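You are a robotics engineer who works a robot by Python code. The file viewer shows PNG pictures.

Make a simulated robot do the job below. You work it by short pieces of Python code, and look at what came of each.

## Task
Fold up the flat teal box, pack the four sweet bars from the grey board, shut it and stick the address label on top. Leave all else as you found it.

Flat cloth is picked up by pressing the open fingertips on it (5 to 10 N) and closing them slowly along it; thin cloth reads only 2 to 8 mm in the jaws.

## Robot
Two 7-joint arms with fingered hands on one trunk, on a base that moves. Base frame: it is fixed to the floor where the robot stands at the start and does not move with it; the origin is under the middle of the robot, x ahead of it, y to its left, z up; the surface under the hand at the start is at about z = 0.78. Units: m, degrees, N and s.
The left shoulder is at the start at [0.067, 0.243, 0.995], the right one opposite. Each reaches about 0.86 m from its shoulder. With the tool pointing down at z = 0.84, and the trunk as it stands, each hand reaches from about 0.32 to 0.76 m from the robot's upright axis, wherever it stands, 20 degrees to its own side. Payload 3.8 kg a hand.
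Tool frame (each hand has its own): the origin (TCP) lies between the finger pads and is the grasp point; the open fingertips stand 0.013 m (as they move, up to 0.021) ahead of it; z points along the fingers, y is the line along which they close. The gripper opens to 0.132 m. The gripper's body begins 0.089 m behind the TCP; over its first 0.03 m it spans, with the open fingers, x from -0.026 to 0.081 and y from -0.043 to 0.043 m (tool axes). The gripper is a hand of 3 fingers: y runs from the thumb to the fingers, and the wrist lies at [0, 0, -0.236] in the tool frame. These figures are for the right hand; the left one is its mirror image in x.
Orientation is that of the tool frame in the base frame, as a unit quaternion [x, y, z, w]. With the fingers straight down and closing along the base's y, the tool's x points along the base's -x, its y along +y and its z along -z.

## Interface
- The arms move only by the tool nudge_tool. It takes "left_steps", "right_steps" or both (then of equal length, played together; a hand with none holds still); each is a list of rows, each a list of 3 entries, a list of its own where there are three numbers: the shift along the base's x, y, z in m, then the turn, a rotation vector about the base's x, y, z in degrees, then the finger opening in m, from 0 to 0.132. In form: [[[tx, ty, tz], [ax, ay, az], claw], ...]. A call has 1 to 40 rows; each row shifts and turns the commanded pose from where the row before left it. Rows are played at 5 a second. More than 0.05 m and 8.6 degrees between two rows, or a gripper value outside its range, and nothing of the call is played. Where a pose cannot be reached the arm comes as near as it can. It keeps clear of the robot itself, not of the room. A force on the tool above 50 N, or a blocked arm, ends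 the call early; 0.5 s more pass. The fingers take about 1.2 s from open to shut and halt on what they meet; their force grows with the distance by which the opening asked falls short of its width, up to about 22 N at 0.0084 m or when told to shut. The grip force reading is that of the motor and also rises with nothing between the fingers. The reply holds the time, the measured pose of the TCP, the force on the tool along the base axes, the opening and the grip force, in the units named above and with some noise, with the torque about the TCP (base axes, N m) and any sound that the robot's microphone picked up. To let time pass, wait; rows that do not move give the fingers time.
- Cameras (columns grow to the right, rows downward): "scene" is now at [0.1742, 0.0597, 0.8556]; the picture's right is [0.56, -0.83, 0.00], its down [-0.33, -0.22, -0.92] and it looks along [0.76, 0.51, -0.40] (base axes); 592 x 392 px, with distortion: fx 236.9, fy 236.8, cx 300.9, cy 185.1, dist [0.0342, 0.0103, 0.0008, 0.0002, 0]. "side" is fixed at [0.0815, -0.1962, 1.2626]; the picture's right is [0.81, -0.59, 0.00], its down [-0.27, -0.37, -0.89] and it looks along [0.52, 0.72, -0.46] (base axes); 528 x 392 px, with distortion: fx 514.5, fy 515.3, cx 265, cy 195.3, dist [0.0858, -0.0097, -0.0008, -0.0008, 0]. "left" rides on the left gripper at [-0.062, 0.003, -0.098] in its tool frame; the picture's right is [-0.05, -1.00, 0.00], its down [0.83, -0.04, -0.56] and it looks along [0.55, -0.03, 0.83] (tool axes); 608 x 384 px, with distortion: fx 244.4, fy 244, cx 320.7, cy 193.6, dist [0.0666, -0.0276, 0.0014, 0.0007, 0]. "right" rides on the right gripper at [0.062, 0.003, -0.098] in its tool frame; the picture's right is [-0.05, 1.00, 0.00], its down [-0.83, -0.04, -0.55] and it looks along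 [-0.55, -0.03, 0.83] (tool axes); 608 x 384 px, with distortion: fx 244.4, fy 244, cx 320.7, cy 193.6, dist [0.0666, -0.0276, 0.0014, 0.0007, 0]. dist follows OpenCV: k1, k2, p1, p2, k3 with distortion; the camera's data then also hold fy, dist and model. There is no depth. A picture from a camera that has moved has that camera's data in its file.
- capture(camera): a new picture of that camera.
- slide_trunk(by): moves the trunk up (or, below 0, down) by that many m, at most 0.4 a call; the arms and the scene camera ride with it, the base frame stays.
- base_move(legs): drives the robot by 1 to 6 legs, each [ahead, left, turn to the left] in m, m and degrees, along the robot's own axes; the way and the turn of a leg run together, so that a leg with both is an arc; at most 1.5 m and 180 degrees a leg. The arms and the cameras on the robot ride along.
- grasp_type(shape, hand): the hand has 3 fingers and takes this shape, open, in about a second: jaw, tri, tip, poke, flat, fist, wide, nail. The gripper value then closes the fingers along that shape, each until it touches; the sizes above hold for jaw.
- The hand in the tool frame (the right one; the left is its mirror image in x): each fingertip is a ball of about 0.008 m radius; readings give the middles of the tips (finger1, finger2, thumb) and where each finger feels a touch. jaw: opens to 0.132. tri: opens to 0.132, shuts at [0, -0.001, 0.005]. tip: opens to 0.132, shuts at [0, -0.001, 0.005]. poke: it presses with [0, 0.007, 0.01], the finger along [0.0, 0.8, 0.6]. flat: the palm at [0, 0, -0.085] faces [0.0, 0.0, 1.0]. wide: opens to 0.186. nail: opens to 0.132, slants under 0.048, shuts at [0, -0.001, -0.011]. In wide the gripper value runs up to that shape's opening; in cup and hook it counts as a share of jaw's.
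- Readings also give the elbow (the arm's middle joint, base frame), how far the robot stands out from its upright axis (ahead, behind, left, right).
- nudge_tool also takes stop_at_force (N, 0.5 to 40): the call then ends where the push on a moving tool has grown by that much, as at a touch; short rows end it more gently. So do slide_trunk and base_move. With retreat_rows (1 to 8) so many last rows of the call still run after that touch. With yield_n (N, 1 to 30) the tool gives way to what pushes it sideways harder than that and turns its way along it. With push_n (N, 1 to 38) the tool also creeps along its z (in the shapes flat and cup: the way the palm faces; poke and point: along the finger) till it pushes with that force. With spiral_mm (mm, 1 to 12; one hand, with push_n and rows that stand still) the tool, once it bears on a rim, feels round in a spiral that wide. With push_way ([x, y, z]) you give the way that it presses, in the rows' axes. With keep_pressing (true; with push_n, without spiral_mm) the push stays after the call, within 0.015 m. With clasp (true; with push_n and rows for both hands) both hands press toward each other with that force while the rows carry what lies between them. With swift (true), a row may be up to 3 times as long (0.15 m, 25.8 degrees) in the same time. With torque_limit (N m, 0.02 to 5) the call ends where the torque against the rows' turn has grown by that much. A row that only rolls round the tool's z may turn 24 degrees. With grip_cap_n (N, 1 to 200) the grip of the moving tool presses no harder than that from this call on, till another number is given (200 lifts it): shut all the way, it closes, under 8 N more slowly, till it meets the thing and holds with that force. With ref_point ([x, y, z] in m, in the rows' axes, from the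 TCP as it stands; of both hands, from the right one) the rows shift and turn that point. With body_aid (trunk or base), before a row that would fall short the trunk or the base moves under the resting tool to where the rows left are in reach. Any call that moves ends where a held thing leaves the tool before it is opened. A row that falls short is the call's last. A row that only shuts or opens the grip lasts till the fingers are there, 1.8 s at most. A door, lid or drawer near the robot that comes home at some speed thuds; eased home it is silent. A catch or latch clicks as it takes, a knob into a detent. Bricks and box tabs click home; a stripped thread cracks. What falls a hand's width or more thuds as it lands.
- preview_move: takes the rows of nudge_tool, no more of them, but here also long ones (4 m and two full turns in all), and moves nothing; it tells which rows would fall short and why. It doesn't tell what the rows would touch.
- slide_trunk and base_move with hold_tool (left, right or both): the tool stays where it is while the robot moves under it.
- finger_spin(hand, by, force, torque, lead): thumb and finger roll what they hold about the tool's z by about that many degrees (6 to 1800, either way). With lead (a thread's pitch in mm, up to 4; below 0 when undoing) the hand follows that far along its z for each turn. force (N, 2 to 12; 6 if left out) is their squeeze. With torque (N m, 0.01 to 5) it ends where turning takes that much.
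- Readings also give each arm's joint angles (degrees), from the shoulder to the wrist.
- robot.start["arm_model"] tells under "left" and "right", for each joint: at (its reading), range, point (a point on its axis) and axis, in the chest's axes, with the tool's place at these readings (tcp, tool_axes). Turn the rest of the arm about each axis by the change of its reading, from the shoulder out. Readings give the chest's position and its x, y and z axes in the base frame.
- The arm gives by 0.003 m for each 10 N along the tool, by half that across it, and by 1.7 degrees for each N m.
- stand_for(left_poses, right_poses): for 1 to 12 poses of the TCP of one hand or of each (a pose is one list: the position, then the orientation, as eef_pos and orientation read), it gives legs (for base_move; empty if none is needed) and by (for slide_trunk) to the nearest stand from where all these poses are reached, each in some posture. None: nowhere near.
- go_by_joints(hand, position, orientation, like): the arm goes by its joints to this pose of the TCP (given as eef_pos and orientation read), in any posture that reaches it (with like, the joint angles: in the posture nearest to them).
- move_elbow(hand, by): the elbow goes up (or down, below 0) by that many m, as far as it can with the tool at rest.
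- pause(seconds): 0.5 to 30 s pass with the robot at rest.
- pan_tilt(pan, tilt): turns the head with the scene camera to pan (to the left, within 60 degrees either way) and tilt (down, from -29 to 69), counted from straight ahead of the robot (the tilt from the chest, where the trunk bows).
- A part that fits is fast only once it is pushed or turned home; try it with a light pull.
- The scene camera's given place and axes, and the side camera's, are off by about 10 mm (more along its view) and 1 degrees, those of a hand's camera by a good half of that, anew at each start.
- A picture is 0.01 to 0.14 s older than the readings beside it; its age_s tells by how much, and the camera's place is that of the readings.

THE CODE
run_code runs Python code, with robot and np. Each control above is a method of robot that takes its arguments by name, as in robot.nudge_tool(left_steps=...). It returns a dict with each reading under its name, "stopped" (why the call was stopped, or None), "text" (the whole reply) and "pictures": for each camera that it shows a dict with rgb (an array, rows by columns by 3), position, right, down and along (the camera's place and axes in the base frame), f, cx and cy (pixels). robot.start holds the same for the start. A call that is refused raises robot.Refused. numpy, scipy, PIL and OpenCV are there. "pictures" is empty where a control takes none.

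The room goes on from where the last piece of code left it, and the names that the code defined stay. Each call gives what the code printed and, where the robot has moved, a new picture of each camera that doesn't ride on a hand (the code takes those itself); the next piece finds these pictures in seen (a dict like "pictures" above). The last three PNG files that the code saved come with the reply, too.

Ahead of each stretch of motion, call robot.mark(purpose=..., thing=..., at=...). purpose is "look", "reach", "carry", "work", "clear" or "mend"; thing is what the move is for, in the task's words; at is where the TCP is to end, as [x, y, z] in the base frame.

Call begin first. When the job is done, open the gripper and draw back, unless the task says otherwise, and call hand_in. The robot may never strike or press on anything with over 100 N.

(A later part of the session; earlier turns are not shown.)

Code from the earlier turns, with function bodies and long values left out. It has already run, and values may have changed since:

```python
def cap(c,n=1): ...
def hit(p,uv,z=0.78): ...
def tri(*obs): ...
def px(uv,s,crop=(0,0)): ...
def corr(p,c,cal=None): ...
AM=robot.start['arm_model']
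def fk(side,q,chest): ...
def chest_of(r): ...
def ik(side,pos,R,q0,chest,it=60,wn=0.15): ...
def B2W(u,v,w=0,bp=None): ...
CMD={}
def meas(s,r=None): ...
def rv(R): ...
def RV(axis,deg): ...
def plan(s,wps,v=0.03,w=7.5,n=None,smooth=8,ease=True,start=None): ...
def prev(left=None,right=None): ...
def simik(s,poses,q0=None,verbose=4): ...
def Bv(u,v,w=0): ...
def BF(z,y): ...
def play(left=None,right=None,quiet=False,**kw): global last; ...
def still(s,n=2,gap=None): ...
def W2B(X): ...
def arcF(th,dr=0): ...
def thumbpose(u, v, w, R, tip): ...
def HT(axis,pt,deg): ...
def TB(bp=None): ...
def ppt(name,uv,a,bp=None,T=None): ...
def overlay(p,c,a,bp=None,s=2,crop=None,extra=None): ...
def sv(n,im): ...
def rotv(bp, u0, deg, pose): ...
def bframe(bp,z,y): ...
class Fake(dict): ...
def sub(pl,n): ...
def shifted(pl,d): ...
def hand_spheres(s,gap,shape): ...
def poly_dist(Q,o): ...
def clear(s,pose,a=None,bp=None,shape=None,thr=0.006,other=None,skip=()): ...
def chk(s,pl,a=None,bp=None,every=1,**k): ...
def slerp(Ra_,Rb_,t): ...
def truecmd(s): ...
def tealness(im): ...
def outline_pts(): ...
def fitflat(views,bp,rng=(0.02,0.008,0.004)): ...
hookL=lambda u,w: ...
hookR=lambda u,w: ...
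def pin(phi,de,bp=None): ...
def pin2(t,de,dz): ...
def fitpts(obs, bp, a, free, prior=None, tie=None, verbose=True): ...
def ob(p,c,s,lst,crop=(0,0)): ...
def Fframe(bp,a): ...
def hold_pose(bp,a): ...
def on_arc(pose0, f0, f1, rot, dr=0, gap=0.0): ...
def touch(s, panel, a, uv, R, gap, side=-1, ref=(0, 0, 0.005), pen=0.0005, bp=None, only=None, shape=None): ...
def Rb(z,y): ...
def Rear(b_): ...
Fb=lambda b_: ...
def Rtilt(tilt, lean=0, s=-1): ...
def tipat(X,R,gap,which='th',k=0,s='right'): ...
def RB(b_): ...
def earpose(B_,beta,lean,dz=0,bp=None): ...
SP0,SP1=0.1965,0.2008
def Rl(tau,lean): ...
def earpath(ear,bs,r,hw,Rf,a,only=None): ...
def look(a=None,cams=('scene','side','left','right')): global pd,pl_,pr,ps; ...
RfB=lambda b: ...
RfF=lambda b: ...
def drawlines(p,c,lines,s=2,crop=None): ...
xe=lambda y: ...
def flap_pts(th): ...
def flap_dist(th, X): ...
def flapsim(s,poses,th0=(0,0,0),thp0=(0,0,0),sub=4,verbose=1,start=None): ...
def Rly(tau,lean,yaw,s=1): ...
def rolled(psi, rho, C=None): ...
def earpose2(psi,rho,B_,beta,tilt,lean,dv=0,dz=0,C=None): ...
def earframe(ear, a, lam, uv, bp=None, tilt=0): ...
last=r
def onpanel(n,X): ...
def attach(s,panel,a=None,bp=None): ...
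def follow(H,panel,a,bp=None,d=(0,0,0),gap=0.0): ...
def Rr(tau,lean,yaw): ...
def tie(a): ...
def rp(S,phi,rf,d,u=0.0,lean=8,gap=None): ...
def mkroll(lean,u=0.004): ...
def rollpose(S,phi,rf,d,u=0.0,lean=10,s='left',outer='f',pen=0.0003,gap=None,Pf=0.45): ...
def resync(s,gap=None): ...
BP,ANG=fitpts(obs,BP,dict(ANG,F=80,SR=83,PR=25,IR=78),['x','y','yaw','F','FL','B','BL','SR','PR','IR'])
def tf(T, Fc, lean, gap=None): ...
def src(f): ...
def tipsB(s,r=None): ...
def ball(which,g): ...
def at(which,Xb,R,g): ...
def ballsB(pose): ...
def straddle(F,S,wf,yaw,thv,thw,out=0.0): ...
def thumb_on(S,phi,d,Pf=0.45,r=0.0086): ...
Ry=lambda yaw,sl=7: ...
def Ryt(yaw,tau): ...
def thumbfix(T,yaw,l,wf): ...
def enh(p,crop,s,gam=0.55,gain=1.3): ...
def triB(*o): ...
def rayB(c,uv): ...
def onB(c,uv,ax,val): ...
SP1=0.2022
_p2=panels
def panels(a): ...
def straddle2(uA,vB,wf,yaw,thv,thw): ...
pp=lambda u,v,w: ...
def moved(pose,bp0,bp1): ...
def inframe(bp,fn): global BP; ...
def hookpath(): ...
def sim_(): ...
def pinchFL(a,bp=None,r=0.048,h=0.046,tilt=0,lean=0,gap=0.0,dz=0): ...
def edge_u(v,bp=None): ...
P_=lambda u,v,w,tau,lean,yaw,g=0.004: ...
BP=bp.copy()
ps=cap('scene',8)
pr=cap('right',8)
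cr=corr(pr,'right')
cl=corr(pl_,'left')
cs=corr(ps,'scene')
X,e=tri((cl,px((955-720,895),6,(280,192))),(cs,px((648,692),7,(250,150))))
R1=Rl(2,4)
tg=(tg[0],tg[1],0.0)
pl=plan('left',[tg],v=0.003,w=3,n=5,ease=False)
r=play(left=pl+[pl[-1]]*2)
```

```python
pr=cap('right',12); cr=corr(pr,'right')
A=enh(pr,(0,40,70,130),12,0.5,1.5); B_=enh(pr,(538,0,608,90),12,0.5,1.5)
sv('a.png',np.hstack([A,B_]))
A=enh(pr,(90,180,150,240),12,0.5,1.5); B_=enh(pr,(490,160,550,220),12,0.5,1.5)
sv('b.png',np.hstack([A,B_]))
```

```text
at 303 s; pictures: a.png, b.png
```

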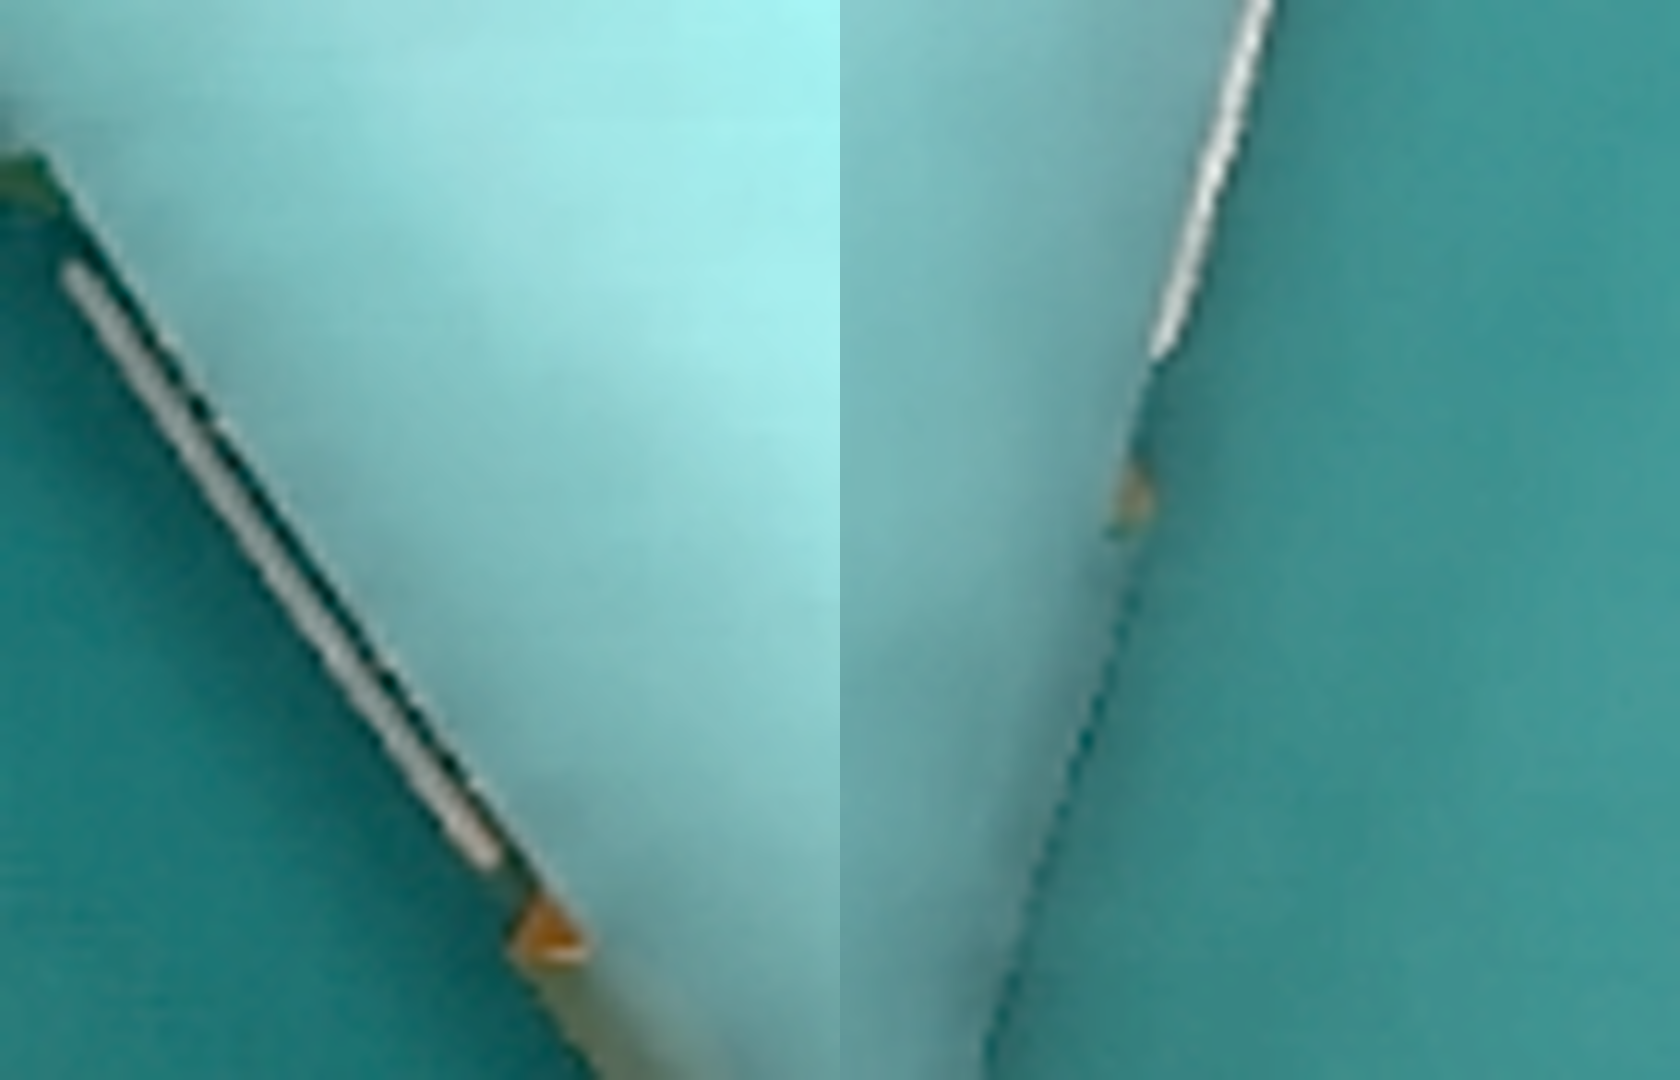

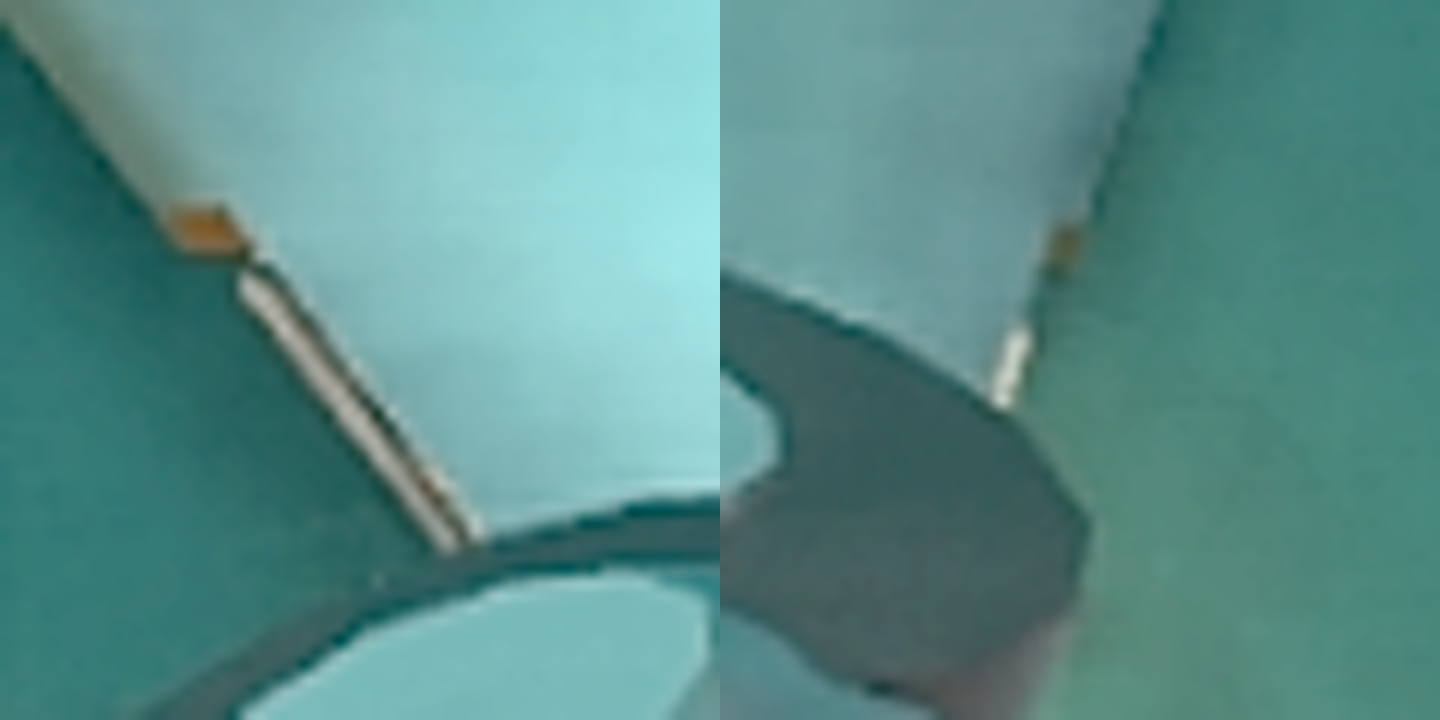

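```python
R1=Rl(-3,4)
tg=at('fm',(-0.006,0.1297,0.0275),R1,0.006)
print(ballsB(tg).round(4))
tg=(tg[0],tg[1],0.0)
pl=plan('left',[tg],v=0.002,w=2,n=4,ease=False)
prev(left=pl)
simik('left',pl,verbose=1);
```

```text
[[-0.0177  0.1297  0.0267]
 [ 0.0057  0.1297  0.0283]
 [-0.006   0.1071  0.0268]]
PREVIEW: every row is in reach
left fingertips at the last pose, as now bent (base frame): [[0.361, 0.345, 0.81], [0.341, 0.333, 0.809], [0.362, 0.321, 0.81]]
l 0 [0.356 0.331 0.818] [ 103.   32. -103.  103.   84.  -62. -147.] 0.0 0.0 elb [0.32 0.58 1.2 ] wr [0.34 0.33 1.05]
l 1 [0.356 0.33  0.817] [ 103.   31. -103.  102.   86.  -63. -148.] 0.0 0.0 elb [0.32 0.58 1.2 ] wr [0.34 0.32 1.05]
l 2 [0.356 0.33  0.815] [ 103.   30. -103.  100.   87.  -64. -149.] 0.0 0.0 elb [0.32 0.58 1.2 ] wr [0.35 0.32 1.05]
l 3 [0.356 0.33  0.814] [ 103.   30. -103.   99.   88.  -65. -149.] 0.0 0.0 elb [0.32 0.57 1.19] wr [0.35 0.31 1.05]
at 303 s; pictures: scene, side
```

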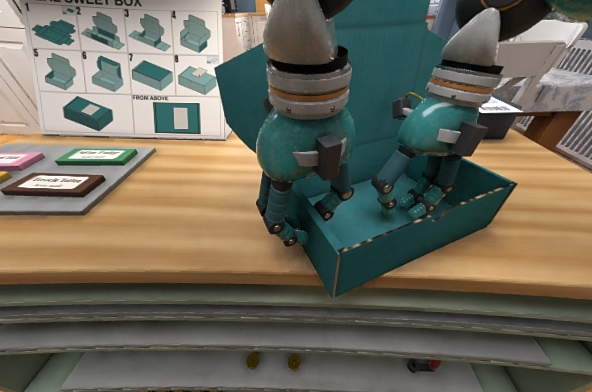

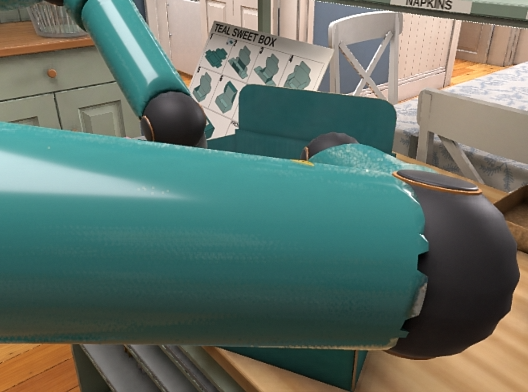

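```python
robot.mark(purpose='work',thing='tabs of the left inner wall',at=tg[0].round(3).tolist())
r=play(left=pl+[pl[-1]]*2)
print(tipsB('left').round(4), r['left_ft_torque'])
pr=cap('right',12); cr=corr(pr,'right')
A=enh(pr,(0,40,70,130),12,0.5,1.5); B_=enh(pr,(90,170,160,260),12,0.5,1.5)
sv('a.png',np.hstack([A,B_]))
```

```text
t 304.1 stopped None
left pos [0.3554, 0.3307, 0.8198] q [-0.263, 0.964, 0.034, 0.03] F [-0.8, 3.5, 16.9] gap 0.0144 grip 21.9 wide J [103.8, 29.6, -102.8, 99.4, 88.2, -65.4, -148.5]
  >> left_mean force: [-0.72, 3.6, 17.01]
  >> left_touch: [[-0.0109, 0.0049, 0.0027], [0.0129, 0.0058, 0.0032], [-0.0002, -0.0042, 0.0011]]
  >> right_mean force: [0.69, 0.14, 11.81]
  >> right_touch: [[0.0147, 0.0173, 0.0136], [-0.0083, 0.0182, 0.015], -]
  >> left joints allow a turn about the tool's z of: [20.0, -320.0]
  >> heard: click, click
  >> stops so far: 1
[[ 0.0057  0.1303  0.0364]
 [-0.0179  0.1298  0.0344]
 [-0.0066  0.1083  0.0366]] [0.0, -0.03, -0.01]
at 304 s; pictures: scene, side, a.png
```

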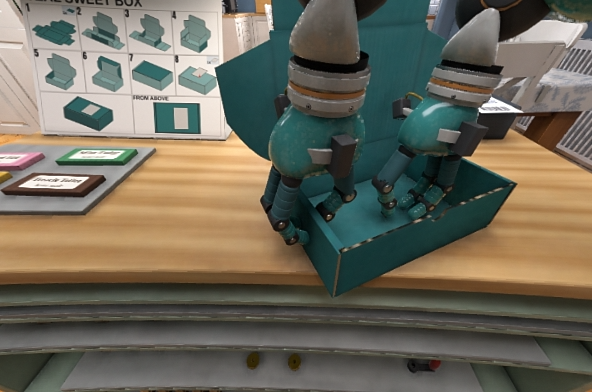

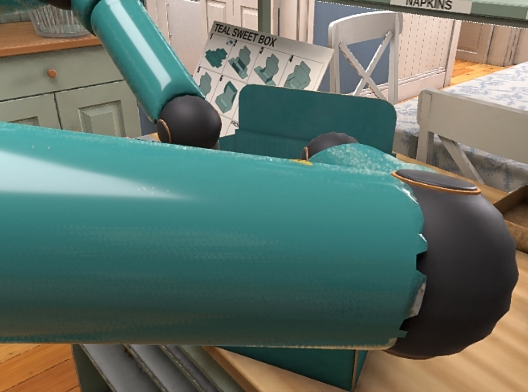

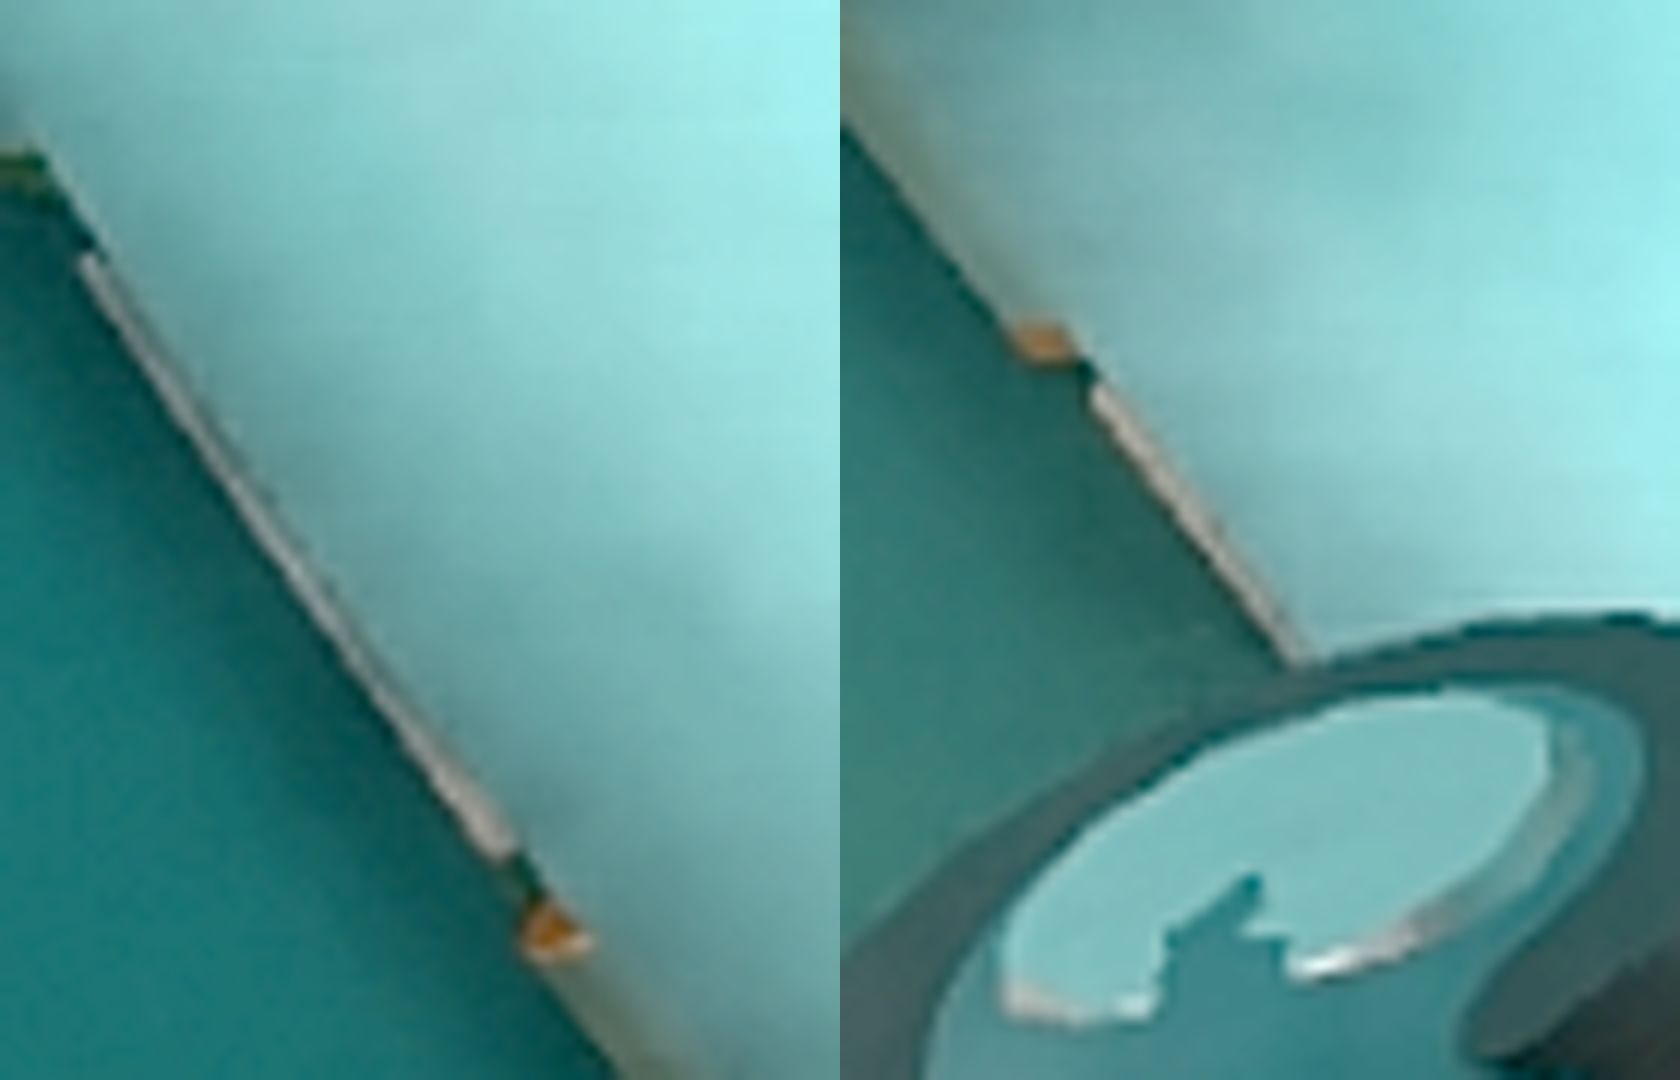

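```python
ANG.update(PL=88,IL=92,SL=90)
T_,O_=panels(ANG)
for k in ('DL','T','Lid','F'): print(k,np.round(O_[k],4).tolist())
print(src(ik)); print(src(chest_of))
print({k:last[k] for k in last if k.startswith(('chest','stands','robot','trunk','head'))})
ps=cap('scene',10); cs=corr(ps,'scene')
print(cs['position'])
sv('a.png',enh(ps,(0,135,170,225),8,0.8,1.15))
sv('b.png',enh(ps,(200,0,310,180),6,0.6,1.4))
sv('c.png',enh(ps,(20,0,240,145),7,1.0,1.12))
```

```text
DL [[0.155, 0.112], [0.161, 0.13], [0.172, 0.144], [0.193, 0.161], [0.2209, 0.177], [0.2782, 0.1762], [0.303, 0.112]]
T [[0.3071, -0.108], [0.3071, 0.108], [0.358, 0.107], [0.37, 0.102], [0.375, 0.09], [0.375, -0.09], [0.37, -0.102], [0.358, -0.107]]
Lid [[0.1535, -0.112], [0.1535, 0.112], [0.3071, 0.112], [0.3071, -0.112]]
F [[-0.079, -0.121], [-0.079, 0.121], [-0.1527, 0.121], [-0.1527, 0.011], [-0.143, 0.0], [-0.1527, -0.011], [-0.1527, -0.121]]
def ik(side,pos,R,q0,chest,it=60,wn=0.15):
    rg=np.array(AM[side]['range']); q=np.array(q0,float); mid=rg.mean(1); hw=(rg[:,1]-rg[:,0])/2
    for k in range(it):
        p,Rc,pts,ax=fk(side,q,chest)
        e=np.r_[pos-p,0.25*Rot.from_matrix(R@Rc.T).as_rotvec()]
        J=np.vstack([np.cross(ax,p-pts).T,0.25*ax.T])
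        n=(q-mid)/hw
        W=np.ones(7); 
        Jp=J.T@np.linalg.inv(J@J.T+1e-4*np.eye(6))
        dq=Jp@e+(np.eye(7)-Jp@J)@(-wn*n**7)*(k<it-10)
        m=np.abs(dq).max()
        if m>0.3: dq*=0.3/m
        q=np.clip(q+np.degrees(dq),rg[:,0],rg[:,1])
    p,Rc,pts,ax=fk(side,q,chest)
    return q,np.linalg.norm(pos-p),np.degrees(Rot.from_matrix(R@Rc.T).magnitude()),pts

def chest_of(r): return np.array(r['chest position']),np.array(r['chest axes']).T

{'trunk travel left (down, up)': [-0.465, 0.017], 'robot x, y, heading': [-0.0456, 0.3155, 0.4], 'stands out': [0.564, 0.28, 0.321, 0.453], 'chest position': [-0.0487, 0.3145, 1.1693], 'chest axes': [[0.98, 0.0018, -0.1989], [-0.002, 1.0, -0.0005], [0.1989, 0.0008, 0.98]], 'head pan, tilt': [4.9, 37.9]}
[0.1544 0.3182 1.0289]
at 304 s; pictures: a.png, b.png, c.png
```

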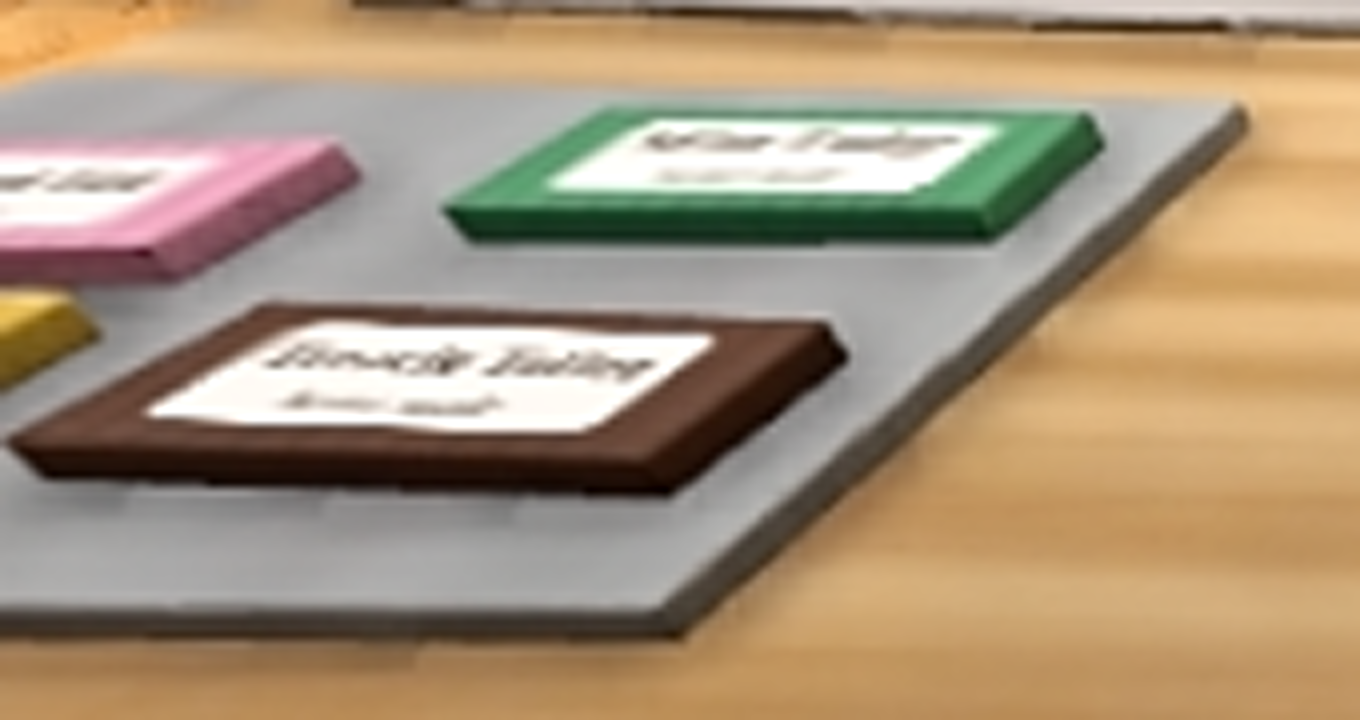

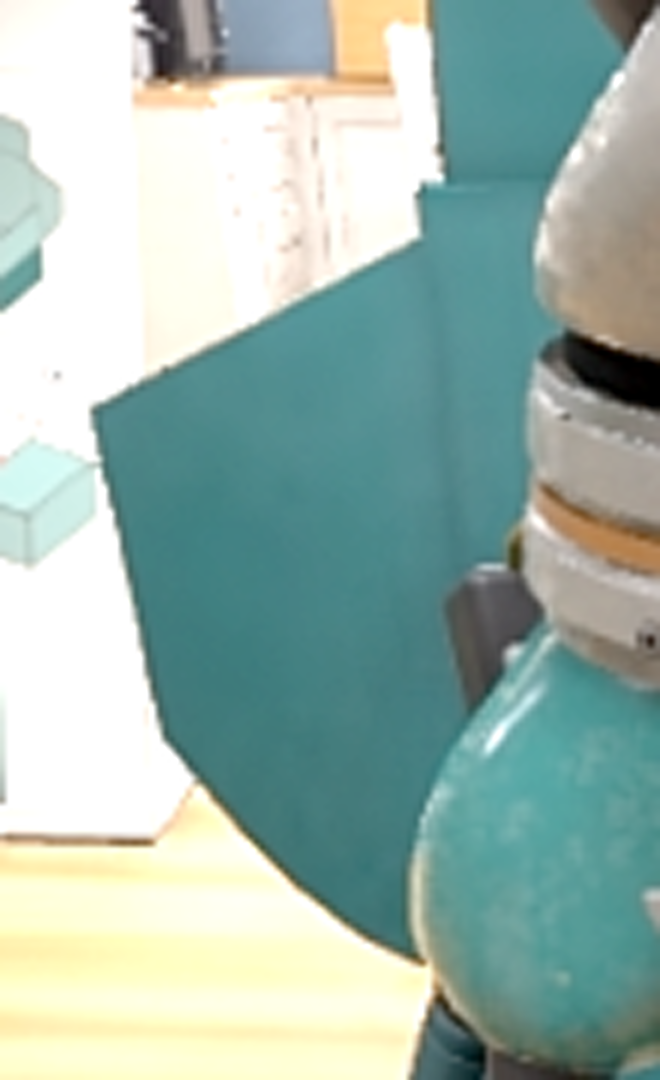

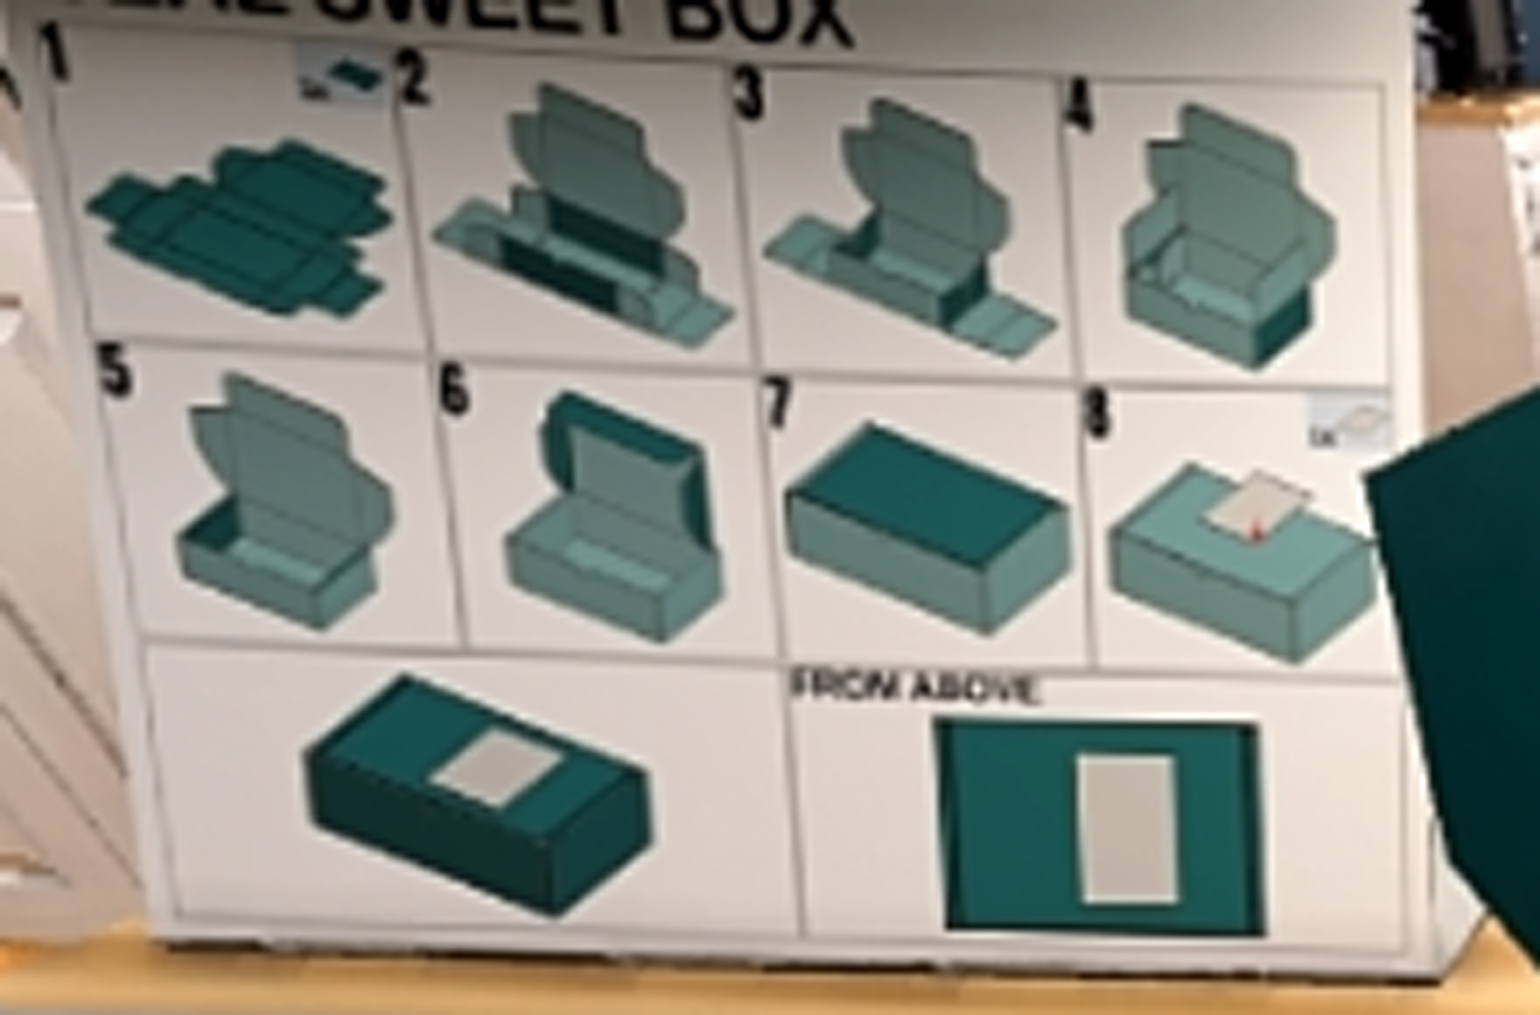

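```python
cr_=(0,135)
def H(uv,z): return hit(cs,px(uv,8,cr_),z)[0]
def height(top,bot,zb):
    B0=H(bot,zb); zs=np.linspace(zb,zb+0.03,301); d=[np.linalg.norm(H(top,z)[:2]-B0[:2]) for z in zs]; return zs[np.argmin(d)]-zb,B0.round(4)
print('board',height((662,608),(681,636),0.78),height((1236,102),(1250,126),0.78))
zb=0.786
for t,b in [((8,441),(45,476)),((655,457),(672,494)),((828,322),(848,357)),((443,208),(470,240)),((980,207),(994,240)),((1085,112),(1104,143)),((335,141),(362,174))]: print(height(t,b,zb))
for nm,c4 in dict(brown=[(8,441),(265,302),(828,322),(655,457)],green=[(443,208),(608,107),(1085,112),(980,207)]).items():
    X=np.array([H(q,0.796) for q in c4]); print(nm,X.mean(0).round(4),np.linalg.norm(X-np.roll(X,1,0),axis=1).round(4),np.degrees(np.arctan2(*((X[1]-X[0]+X[2]-X[3])[[1,0]]))).round(1))
ch=chest_of(last); sh=np.array([0.035,0.09,0])
def IKm(s,p,R,shift=sh,n=30,seed=0):
    rng=np.random.default_rng(seed); rg=np.array(AM[s]['range']); out=[]
    base=np.array(last[s+'_joint angles'],float)
    for k in range(n):
        q0=base.copy(); q0[4:]=rng.uniform(rg[4:,0],rg[4:,1])*0.8
        q,ep,er,pts=ik(s,np.array(p)-shift,R,q0,ch,it=50,wn=0.1)
        if ep<0.002 and er<1 and not any(np.abs(q[4:]-o[0][4:]).max()<50 for o in out): out.append((q,pts[3]+shift))
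    return out
Rv=lambda yaw: RV((0,0,1),yaw)@np.array([[-1,0,0],[0,1,0],[0,0,-1.]])
for nm,p in dict(brown=(0.45,0.74,0.80),pink=(0.54,0.88,0.80),box=(0.47,0.35,0.80)).items():
    for yaw in (90,-90):
        for q,e in IKm('left',p,Rv(yaw),n=12): print(nm,yaw,q.round(0),e.round(2))
```

```text
board (np.float64(0.006800000000000028), array([0.3898, 0.6616, 0.78  ])) (np.float64(0.007500000000000062), array([0.5883, 0.6751, 0.78  ]))
(np.float64(0.008600000000000052), array([0.4184, 0.8042, 0.786 ]))
(np.float64(0.008600000000000052), array([0.4219, 0.6877, 0.786 ]))
(np.float64(0.009099999999999997), array([0.4689, 0.6898, 0.786 ]))
(np.float64(0.00880000000000003), array([0.5064, 0.8076, 0.786 ]))
(np.float64(0.008900000000000019), array([0.5175, 0.6925, 0.786 ]))
(np.float64(0.009199999999999986), array([0.5654, 0.6976, 0.786 ]))
(np.float64(0.009099999999999997), array([0.5325, 0.8583, 0.786 ]))
brown [0.4427 0.7447 0.796 ] [0.1167 0.0481 0.1163 0.0468] 3.9
green [0.5345 0.751  0.796 ] [0.1157 0.0501 0.1151 0.0477] 7.7
brown 90 [  86.   73. -100.   97.   92.  -58. -138.] [0.24 0.89 1.19]
brown 90 [  89.   72. -104.   97.  -87.   56.   42.] [0.25 0.88 1.2 ]
brown -90 [  98.   70. -116.   97.  -81.   50. -139.] [0.26 0.87 1.23]
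brown -90 [  92.   72. -107.   97.   95.  -54.   41.] [0.25 0.88 1.21]
pink 90 [  84.   64. -100.   53.  -67.   63.    1.] [0.27 0.86 1.16]
pink -90 [  97.   58. -136.   52.  -37.   52.  171.] [0.3  0.82 1.2 ]
pink -90 [ 79.  64. -90.  53. 106. -66.   2.] [0.26 0.86 1.15]
box 90 [  95.   17.  -91.   68.   90.  -71. -110.] [0.35 0.6  1.13]
box 90 [ 98.  17. -97.  68. -84.  67.  70.] [0.35 0.6  1.15]
box -90 [ 115.   10. -126.   67.  -50.   47. -120.] [0.34 0.54 1.22]
box -90 [ 87.  16. -78.  68.  78. -80.  69.] [0.34 0.61 1.09]
at 304 s; pictures: none, as the robot has not moved
```

```python
BPt=np.array([0.47,0.40,0.782,np.radians(1.0)])
def lidang(theta,phi,T,B=88): return {**ANG,'B':B,'Lid':180-theta-B,'DL':phi,'DR':phi,'T':T}
def flappose(side,a,bp,s=0.108,d=0.045,psi=32,thumb_in=True,gap=0.0):
    sg=1 if side=='left' else -1; n='DL' if sg>0 else 'DR'
    M=TB(bp)@panels(a)[0][n]; Rm=M[:3,:3]
    X=Rm@np.array([0.1535+s,sg*(0.112+d),-0.001])+M[:3,3]
    z=-Rm@np.array([np.cos(np.radians(psi)),sg*np.sin(np.radians(psi)),0]); y=Rm@np.array([0,0,-1.0 if thumb_in else 1.0])
    R=np.column_stack([np.cross(y,z),y,z])
    return [X-R@np.array([0,0,0.0045]),R,gap]
path=[(95,p) for p in (0,15,30,45,60,75,92)]+[(t,92) for t in (85,75,65,55,45,35)]
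def simpath(side,poses,q0,shift=sh,verbose=True):
    q=np.array(q0,float); out=[]
    for p,R,g in poses:
        q,ep,er,pts=ik(side,p-shift,R,q,ch,it=25,wn=0.05); out.append(q)
        if verbose: print('  ',p.round(3),q.round(0),round(ep,3),round(er,1),'elb',(pts[3]+shift).round(2),'wr',(pts[5]+shift).round(2))
    return out
for side,ti in (('left',True),('left',False),('right',True)):
    P=[flappose(side,lidang(t,p,66),BPt,thumb_in=ti) for t,p in path]
    for q,e in IKm(side,P[0][0],P[0][1],n=12):
        print(side,ti); Q=simpath(side,P,q,verbose=False); simpath(side,[P[i] for i in (0,3,6,8,10,12)][:0],q)
        for i in (0,3,6,8,10,11,12):
            p_,R_,pts,_=fk(side,Q[i],ch); print('   ',path[i],Q[i].round(0),'err',np.linalg.norm(p_+sh-P[i][0]).round(3),'elb',(pts[3]+sh).round(2),'wr',(pts[5]+sh).round(2))
print(AM['left']['range'],AM['right']['range'])
```

```text
left True
    (95, 0) [  97.   57.  -87.   68.  -47.   69. -156.] err 0.0 elb [0.3  0.81 1.21] wr [0.57 0.69 1.17]
    (95, 45) [ 109.   69. -102.  105.  -79.   41.  -78.] err 0.0 elb [0.26 0.84 1.28] wr [0.45 0.63 1.18]
    (95, 92) [ 116.   53. -103.  111. -105.   63.    1.] err 0.0 elb [0.31 0.76 1.3 ] wr [0.41 0.5  1.18]
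    (75, 92) [ 112.   50. -108.  130. -141.   77.   32.] err 0.0 elb [0.32 0.76 1.27] wr [0.3  0.5  1.11]
    (55, 92) [ 111.   31. -127.  134. -163.  101.   60.] err 0.0 elb [0.35 0.67 1.23] wr [0.23 0.5  1.01]
    (45, 92) [ 112.   14. -140.  128. -160.  111.   80.] err 0.0 elb [0.35 0.58 1.21] wr [0.21 0.5  0.95]
    (35, 92) [ 109.   -1. -147.  120. -151.  115.   94.] err 0.021 elb [0.32 0.51 1.16] wr [0.19 0.49 0.9 ]
left True
    (95, 0) [ 124.   44. -147.   67.    9.   59.  172.] err 0.002 elb [0.32 0.72 1.31] wr [0.57 0.69 1.17]
    (95, 45) [ 150.   41. -147.  110.   48.   18.  172.] err 0.173 elb [0.25 0.67 1.43] wr [0.42 0.54 1.22]
    (95, 92) [ 119.   52. -106.  111.   76.  -61.  172.] err 0.0 elb [0.31 0.76 1.31] wr [0.41 0.51 1.18]
    (75, 92) [  59.   40.  -50.  130.   20. -105.  166.] err 0.0 elb [0.27 0.78 1.02] wr [0.3  0.5  1.11]
    (55, 92) [ 33.  30. -51. 134. -26. -93. 154.] err 0.0 elb [0.16 0.77 0.9 ] wr [0.23 0.5  1.01]
    (45, 92) [ 22.  27. -52. 129. -45. -78. 157.] err 0.0 elb [0.09 0.77 0.87] wr [0.21 0.5  0.95]
    (35, 92) [ 12.  24. -50. 120. -65. -63. 167.] err 0.0 elb [0.04 0.75 0.86] wr [0.2  0.5  0.89]
left True
    (95, 0) [ 87.  55. -69.  68. 120. -76.  29.] err 0.0 elb [0.3  0.81 1.17] wr [0.57 0.69 1.17]
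    (95, 45) [ 92.  69. -78. 105.  92. -54. 104.] err 0.0 elb [0.26 0.86 1.22] wr [0.45 0.63 1.18]
    (95, 92) [ 91.  52. -71. 111.  64. -86. 172.] err 0.0 elb [0.32 0.79 1.19] wr [0.41 0.5  1.18]
    (75, 92) [  59.   39.  -49.  130.   19. -106.  166.] err 0.0 elb [0.27 0.78 1.01] wr [0.3  0.5  1.11]
    (55, 92) [ 33.  30. -51. 134. -26. -92. 154.] err 0.0 elb [0.16 0.77 0.9 ] wr [0.23 0.5  1.01]
    (45, 92) [ 22.  27. -52. 129. -45. -77. 156.] err 0.0 elb [0.09 0.77 0.87] wr [0.21 0.5  0.95]
    (35, 92) [ 12.  24. -50. 120. -65. -63. 167.] err 0.0 elb [0.04 0.75 0.86] wr [0.2  0.5  0.89]
left False
    (95, 0) [  85.   55.  -65.   68.  117.  -78. -150.] err 0.0 elb [0.3  0.81 1.17] wr [0.57 0.69 1.17]
    (95, 45) [ 88.  68. -73. 105.  90. -56. -76.] err 0.0 elb [0.26 0.86 1.2 ] wr [0.45 0.63 1.18]
    (95, 92) [ 98.  53. -79. 111.  67. -80.  -5.] err 0.0 elb [0.32 0.79 1.22] wr [0.41 0.5  1.18]
    (75, 92) [ 95.  53. -89. 131.  36. -88.  19.] err 0.0 elb [0.32 0.79 1.19] wr [0.3  0.5  1.11]
    (55, 92) [  86.   43. -103.  134.    2. -106.   31.] err 0.0 elb [0.33 0.76 1.13] wr [0.23 0.5  1.01]
    (45, 92) [  78.   39. -108.  130.  -16. -112.   30.] err 0.0 elb [0.32 0.75 1.08] wr [0.21 0.5  0.95]
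    (35, 92) [  67.   36. -107.  121.  -36. -113.   25.] err 0.0 elb [0.29 0.76 1.02] wr [0.2  0.5  0.89]
left False
    (95, 0) [ 95.  57. -85.  68. -48.  70.  24.] err 0.0 elb [0.3  0.81 1.21] wr [0.57 0.69 1.17]
    (95, 45) [ 109.   69. -102.  105.  -79.   41.  102.] err 0.0 elb [0.26 0.84 1.28] wr [0.45 0.63 1.18]
    (95, 92) [  99.   54.  -81.  111. -112.   79.  172.] err 0.0 elb [0.32 0.79 1.22] wr [0.41 0.5  1.18]
    (75, 92) [  62.   42.  -53.  130. -158.  104.  170.] err 0.0 elb [0.28 0.79 1.03] wr [0.3  0.5  1.11]
    (55, 92) [  60.   47.  -77.  141. -164.  104.  172.] err 0.113 elb [0.26 0.81 1.02] wr [0.21 0.52 1.03]
    (45, 92) [  61.   50.  -91.  144. -164.  107.  172.] err 0.176 elb [0.25 0.83 1.03] wr [0.17 0.54 1.  ]
    (35, 92) [  68.   50. -108.  144. -164.  112.  172.] err 0.218 elb [0.27 0.82 1.06] wr [0.15 0.56 0.97]
right True
    (95, 0) [  95.   56.  -85.   65.  -47.   72. -159.] err 0.0 elb [0.31 0.01 1.21] wr [0.58 0.12 1.17]
    (95, 45) [106.  70. -99. 103. -77.  43. -83.] err 0.0 elb [ 0.26 -0.04  1.27] wr [0.46 0.17 1.18]
    (95, 92) [ 115.   55. -101.  112. -106.   63.   -2.] err 0.0 elb [0.31 0.03 1.29] wr [0.41 0.29 1.18]
    (75, 92) [ 109.   54. -106.  131. -143.   76.   28.] err 0.0 elb [0.31 0.03 1.26] wr [0.31 0.29 1.11]
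    (55, 92) [ 115.   31. -134.  135. -164.   98.   65.] err 0.005 elb [0.35 0.15 1.25] wr [0.23 0.29 1.01]
    (45, 92) [ 114.   13. -145.  129. -162.  109.   84.] err 0.0 elb [0.34 0.24 1.22] wr [0.21 0.29 0.95]
    (35, 92) [ 107.    3. -147.  121. -158.  115.   92.] err 0.03 elb [0.33 0.28 1.16] wr [0.19 0.31 0.9 ]
right True
    (95, 0) [ 122.   45. -145.   64.    6.   62.  172.] err 0.0 elb [0.32 0.08 1.3 ] wr [0.58 0.12 1.17]
    (95, 45) [ 149.   42. -147.  109.   44.   19.  172.] err 0.177 elb [0.25 0.13 1.43] wr [0.42 0.26 1.22]
    (95, 92) [ 123.   53. -113.  111.   77.  -55.  172.] err 0.0 elb [0.3  0.05 1.33] wr [0.41 0.29 1.18]
    (75, 92) [  60.   44.  -51.  131.   22. -101.  167.] err 0.0 elb [0.27 0.01 1.03] wr [0.31 0.29 1.11]
    (55, 92) [ 33.  34. -50. 135. -23. -89. 155.] err 0.0 elb [0.16 0.02 0.91] wr [0.23 0.29 1.01]
    (45, 92) [ 20.  30. -50. 130. -43. -74. 157.] err 0.0 elb [0.09 0.03 0.88] wr [0.21 0.29 0.95]
    (35, 92) [ 10.  25. -47. 122. -63. -58. 166.] err 0.0 elb [0.03 0.05 0.86] wr [0.2  0.29 0.89]
right True
    (95, 0) [ 82.  52. -58.  64. 112. -83.  28.] err 0.0 elb [0.31 0.   1.15] wr [0.58 0.12 1.17]
    (95, 45) [ 81.  67. -64. 103.  89. -61.  99.] err 0.0 elb [ 0.26 -0.06  1.18] wr [0.46 0.17 1.18]
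    (95, 92) [ 87.  52. -65. 111.  62. -87. 168.] err 0.0 elb [0.31 0.01 1.17] wr [0.41 0.29 1.18]
    (75, 92) [  59.   44.  -50.  131.   22. -102.  166.] err 0.0 elb [0.27 0.01 1.03] wr [0.31 0.29 1.11]
    (55, 92) [ 32.  34. -50. 135. -23. -89. 154.] err 0.0 elb [0.15 0.02 0.91] wr [0.23 0.29 1.01]
    (45, 92) [ 20.  30. -50. 130. -43. -74. 156.] err 0.0 elb [0.09 0.03 0.88] wr [0.21 0.29 0.95]
    (35, 92) [ 10.  25. -47. 122. -64. -58. 166.] err 0.0 elb [0.03 0.05 0.86] wr [0.2  0.29 0.89]
[[-66.0, 170.0], [-23.0, 147.0], [-147.0, 147.0], [2.0, 144.0], [-164.0, 164.0], [-115.0, 115.0], [-172.0, 172.0]] [[-66.0, 170.0], [-23.0, 147.0], [-147.0, 147.0], [2.0, 144.0], [-164.0, 164.0], [-115.0, 115.0], [-172.0, 172.0]]
at 304 s; pictures: none, as the robot has not moved
```

```python
p0,R0,g0=CMD['left']
up=lambda w: np.array([0,0,w])
pm=meas('left')[0]
wl=[(pm+up(0.002),R0,0.035),(pm+up(0.03),R0,0.05),(pm+up(0.072)+Bv(-0.006,0.004,0),RV((0,0,1),5)@Rl(2,5),0.055),
    (np.array([0.345,0.40,0.915]),Rv(62),0.07),(np.array([0.365,0.53,0.92]),Rv(125),0.10),(np.array([0.405,0.655,0.905]),Rv(184),0.13)]
PL=plan('left',wl,v=0.03,w=8.0)
Rw=RV(Bv(0,1,0),-5)@Ryt(180,0)
print([ (np.linalg.inv(TB(BP))[:3,:3]@Rw[:,i]).round(3) for i in range(3)])
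pr0,Rr0,_=CMD['right']
wr=[(B2W(-0.012,-0.03,0.035),Rr0,0.022),(B2W(-0.010,-0.062,0.088),slerp(Rr0,Rw,0.5),0.028),(B2W(-0.008,-0.10,0.103),Rw,0.034),(B2W(-0.006,-0.120,0.098),Rw,0.036),(B2W(-0.005,-0.1203,0.060),Rw,0.036)]
PR=plan('right',wr,v=0.02,w=6)
print(len(PL),len(PR))
chk('left',PL,ANG,shape='jaw'); chk('right',PR,ANG)
prev(left=PL,right=PR)
simik('left',PL,verbose=4); simik('right',PR,verbose=4);
```

```text
[array([ 0.996, -0.   ,  0.087]), array([-0., -1., -0.]), array([ 0.087,  0.   , -0.996])]
24 11
  l 0 ['FL:f2tip0 2', 'BL:f1tip0 2', 'SL:f2tip0 1', 'IL:thtip0 2']
  l 9 ['DL:thprox0 -6']
  l 10 ['DL:thprox0 3']
PREVIEW: every row is in reach
left fingertips at the last pose, as now bent (base frame): [[0.394, 0.644, 0.9], [0.418, 0.646, 0.9], [0.404, 0.666, 0.902]]
right fingertips at the last pose, as now bent (base frame): [[0.496, 0.115, 0.838], [0.476, 0.102, 0.835], [0.467, 0.141, 0.838]]
l 0 [0.356 0.33  0.816] [ 103.   30. -103.   99.   88.  -65. -149.] 0.0 0.0 elb [0.32 0.57 1.2 ] wr [0.35 0.31 1.05]
l 4 [0.348 0.345 0.896] [ 109.   40.  -97.  111.   91.  -68. -137.] 0.0 0.0 elb [0.31 0.61 1.25] wr [0.33 0.34 1.13]
l 8 [0.348 0.419 0.916] [ 108.   54.  -97.  116.   96.  -69. -117.] 0.0 0.0 elb [0.28 0.69 1.26] wr [0.35 0.42 1.15]
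l 12 [0.358 0.484 0.918] [106.  65. -98. 118.  96. -68. -95.] 0.0 0.0 elb [0.25 0.74 1.26] wr [0.36 0.48 1.15]
l 16 [0.371 0.549 0.918] [104.  74. -99. 116.  97. -68. -75.] 0.0 0.0 elb [0.21 0.78 1.26] wr [0.37 0.55 1.15]
l 20 [0.392 0.615 0.91 ] [ 101.   79. -100.  110.   98.  -68.  -57.] 0.0 0.0 elb [0.19 0.8  1.25] wr [0.39 0.62 1.15]
l 23 [0.405 0.655 0.905] [ 99.  82. -99. 105.  99. -68. -46.] 0.0 0.0 elb [0.17 0.81 1.25] wr [0.4  0.65 1.14]
r 0 [0.424 0.2   0.805] [ 79.  48. -77.  90. -92.  72. -57.] 0.0 0.0 elb [ 0.28 -0.07  1.11] wr [0.44 0.16 1.04]
r 4 [0.442 0.173 0.867] [ 84.  54. -76.  95. -91.  76. -58.] 0.0 0.0 elb [ 0.27 -0.09  1.15] wr [0.44 0.15 1.1 ]
r 8 [0.475 0.124 0.867] [ 85.  57. -78.  93. -94.  74. -65.] 0.0 0.0 elb [ 0.26 -0.1   1.16] wr [0.46 0.11 1.1 ]
r 10 [0.476 0.124 0.842] [ 83.  56. -79.  91. -96.  72. -66.] 0.0 0.0 elb [ 0.26 -0.1   1.15] wr [0.46 0.11 1.08]
at 304 s; pictures: scene, side
```

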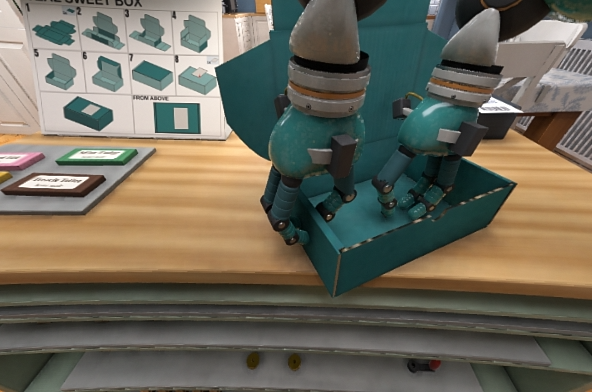

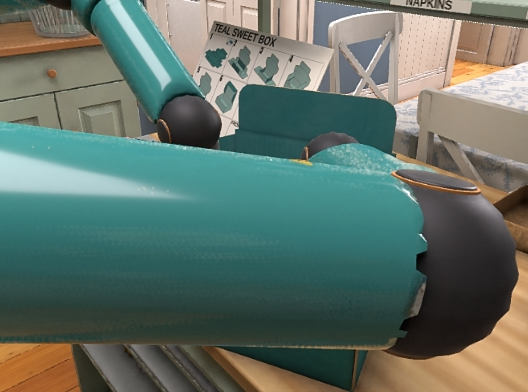

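```python
st=[[pm+up(-0.002),R0,0.03],[pm+up(0.001),R0,0.045],[pm+up(0.004),R0,0.048]]
wl=[(pm+up(0.035)+Bv(-0.003,0.001,0),R0,0.048),(pm+up(0.075)+Bv(-0.016,0.006,0),RV((0,0,1),5)@Rl(2,5),0.048),
    (np.array([0.312,0.40,0.915]),Rv(62),0.055),(np.array([0.34,0.53,0.92]),Rv(125),0.095),(np.array([0.405,0.655,0.905]),Rv(184),0.135)]
PL=st+plan('left',wl,v=0.03,w=8.0,start=st[-1])
PR=still('right',3)+plan('right',wr,v=0.015,w=6)
print(len(PL),len(PR))
chk('left',PL,ANG,shape='jaw',thr=0.01); chk('right',PR,ANG)
robot.mark(purpose='reach',thing='right wall of the teal box (left hand lets go and heads for the sweet bars)',at=PR[-1][0].round(3).tolist())
r=play(left=PL,right=PR)
look()
```

```text
26 17
  r 0 ['table:f1tip0 -0', 'bot:f1tip0 -2']
  r 1 ['table:f1tip0 -0', 'bot:f1tip0 -2']
  r 2 ['table:f1tip0 -0', 'bot:f1tip0 -2']
  r 3 ['bot:f1tip0 4']
t 309.9 stopped None
left pos [0.4047, 0.6558, 0.9027] q [0.999, 0.037, -0.002, 0.002] F [-0.8, -1.1, -0.1] gap 0.1341 grip 0.1 wide J [107.4, 81.4, -110.7, 105.1, 102.2, -63.1, -46.5]
right pos [0.476, 0.1243, 0.8421] q [0.966, 0.255, 0.042, -0.011] F [-0.7, 0.0, -0.4] gap 0.0346 grip 0.0 jaw J [82.0, 55.9, -76.6, 91.9, -97.3, 73.2, -65.3]
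  >> left joints allow a turn about the tool's z of: [120.0, -220.0]
  >> right joints allow a turn about the tool's z of: [240.0, -100.0]
  >> stops so far: 1
at 310 s; pictures: scene, side, a.png, c.png, b.png
```

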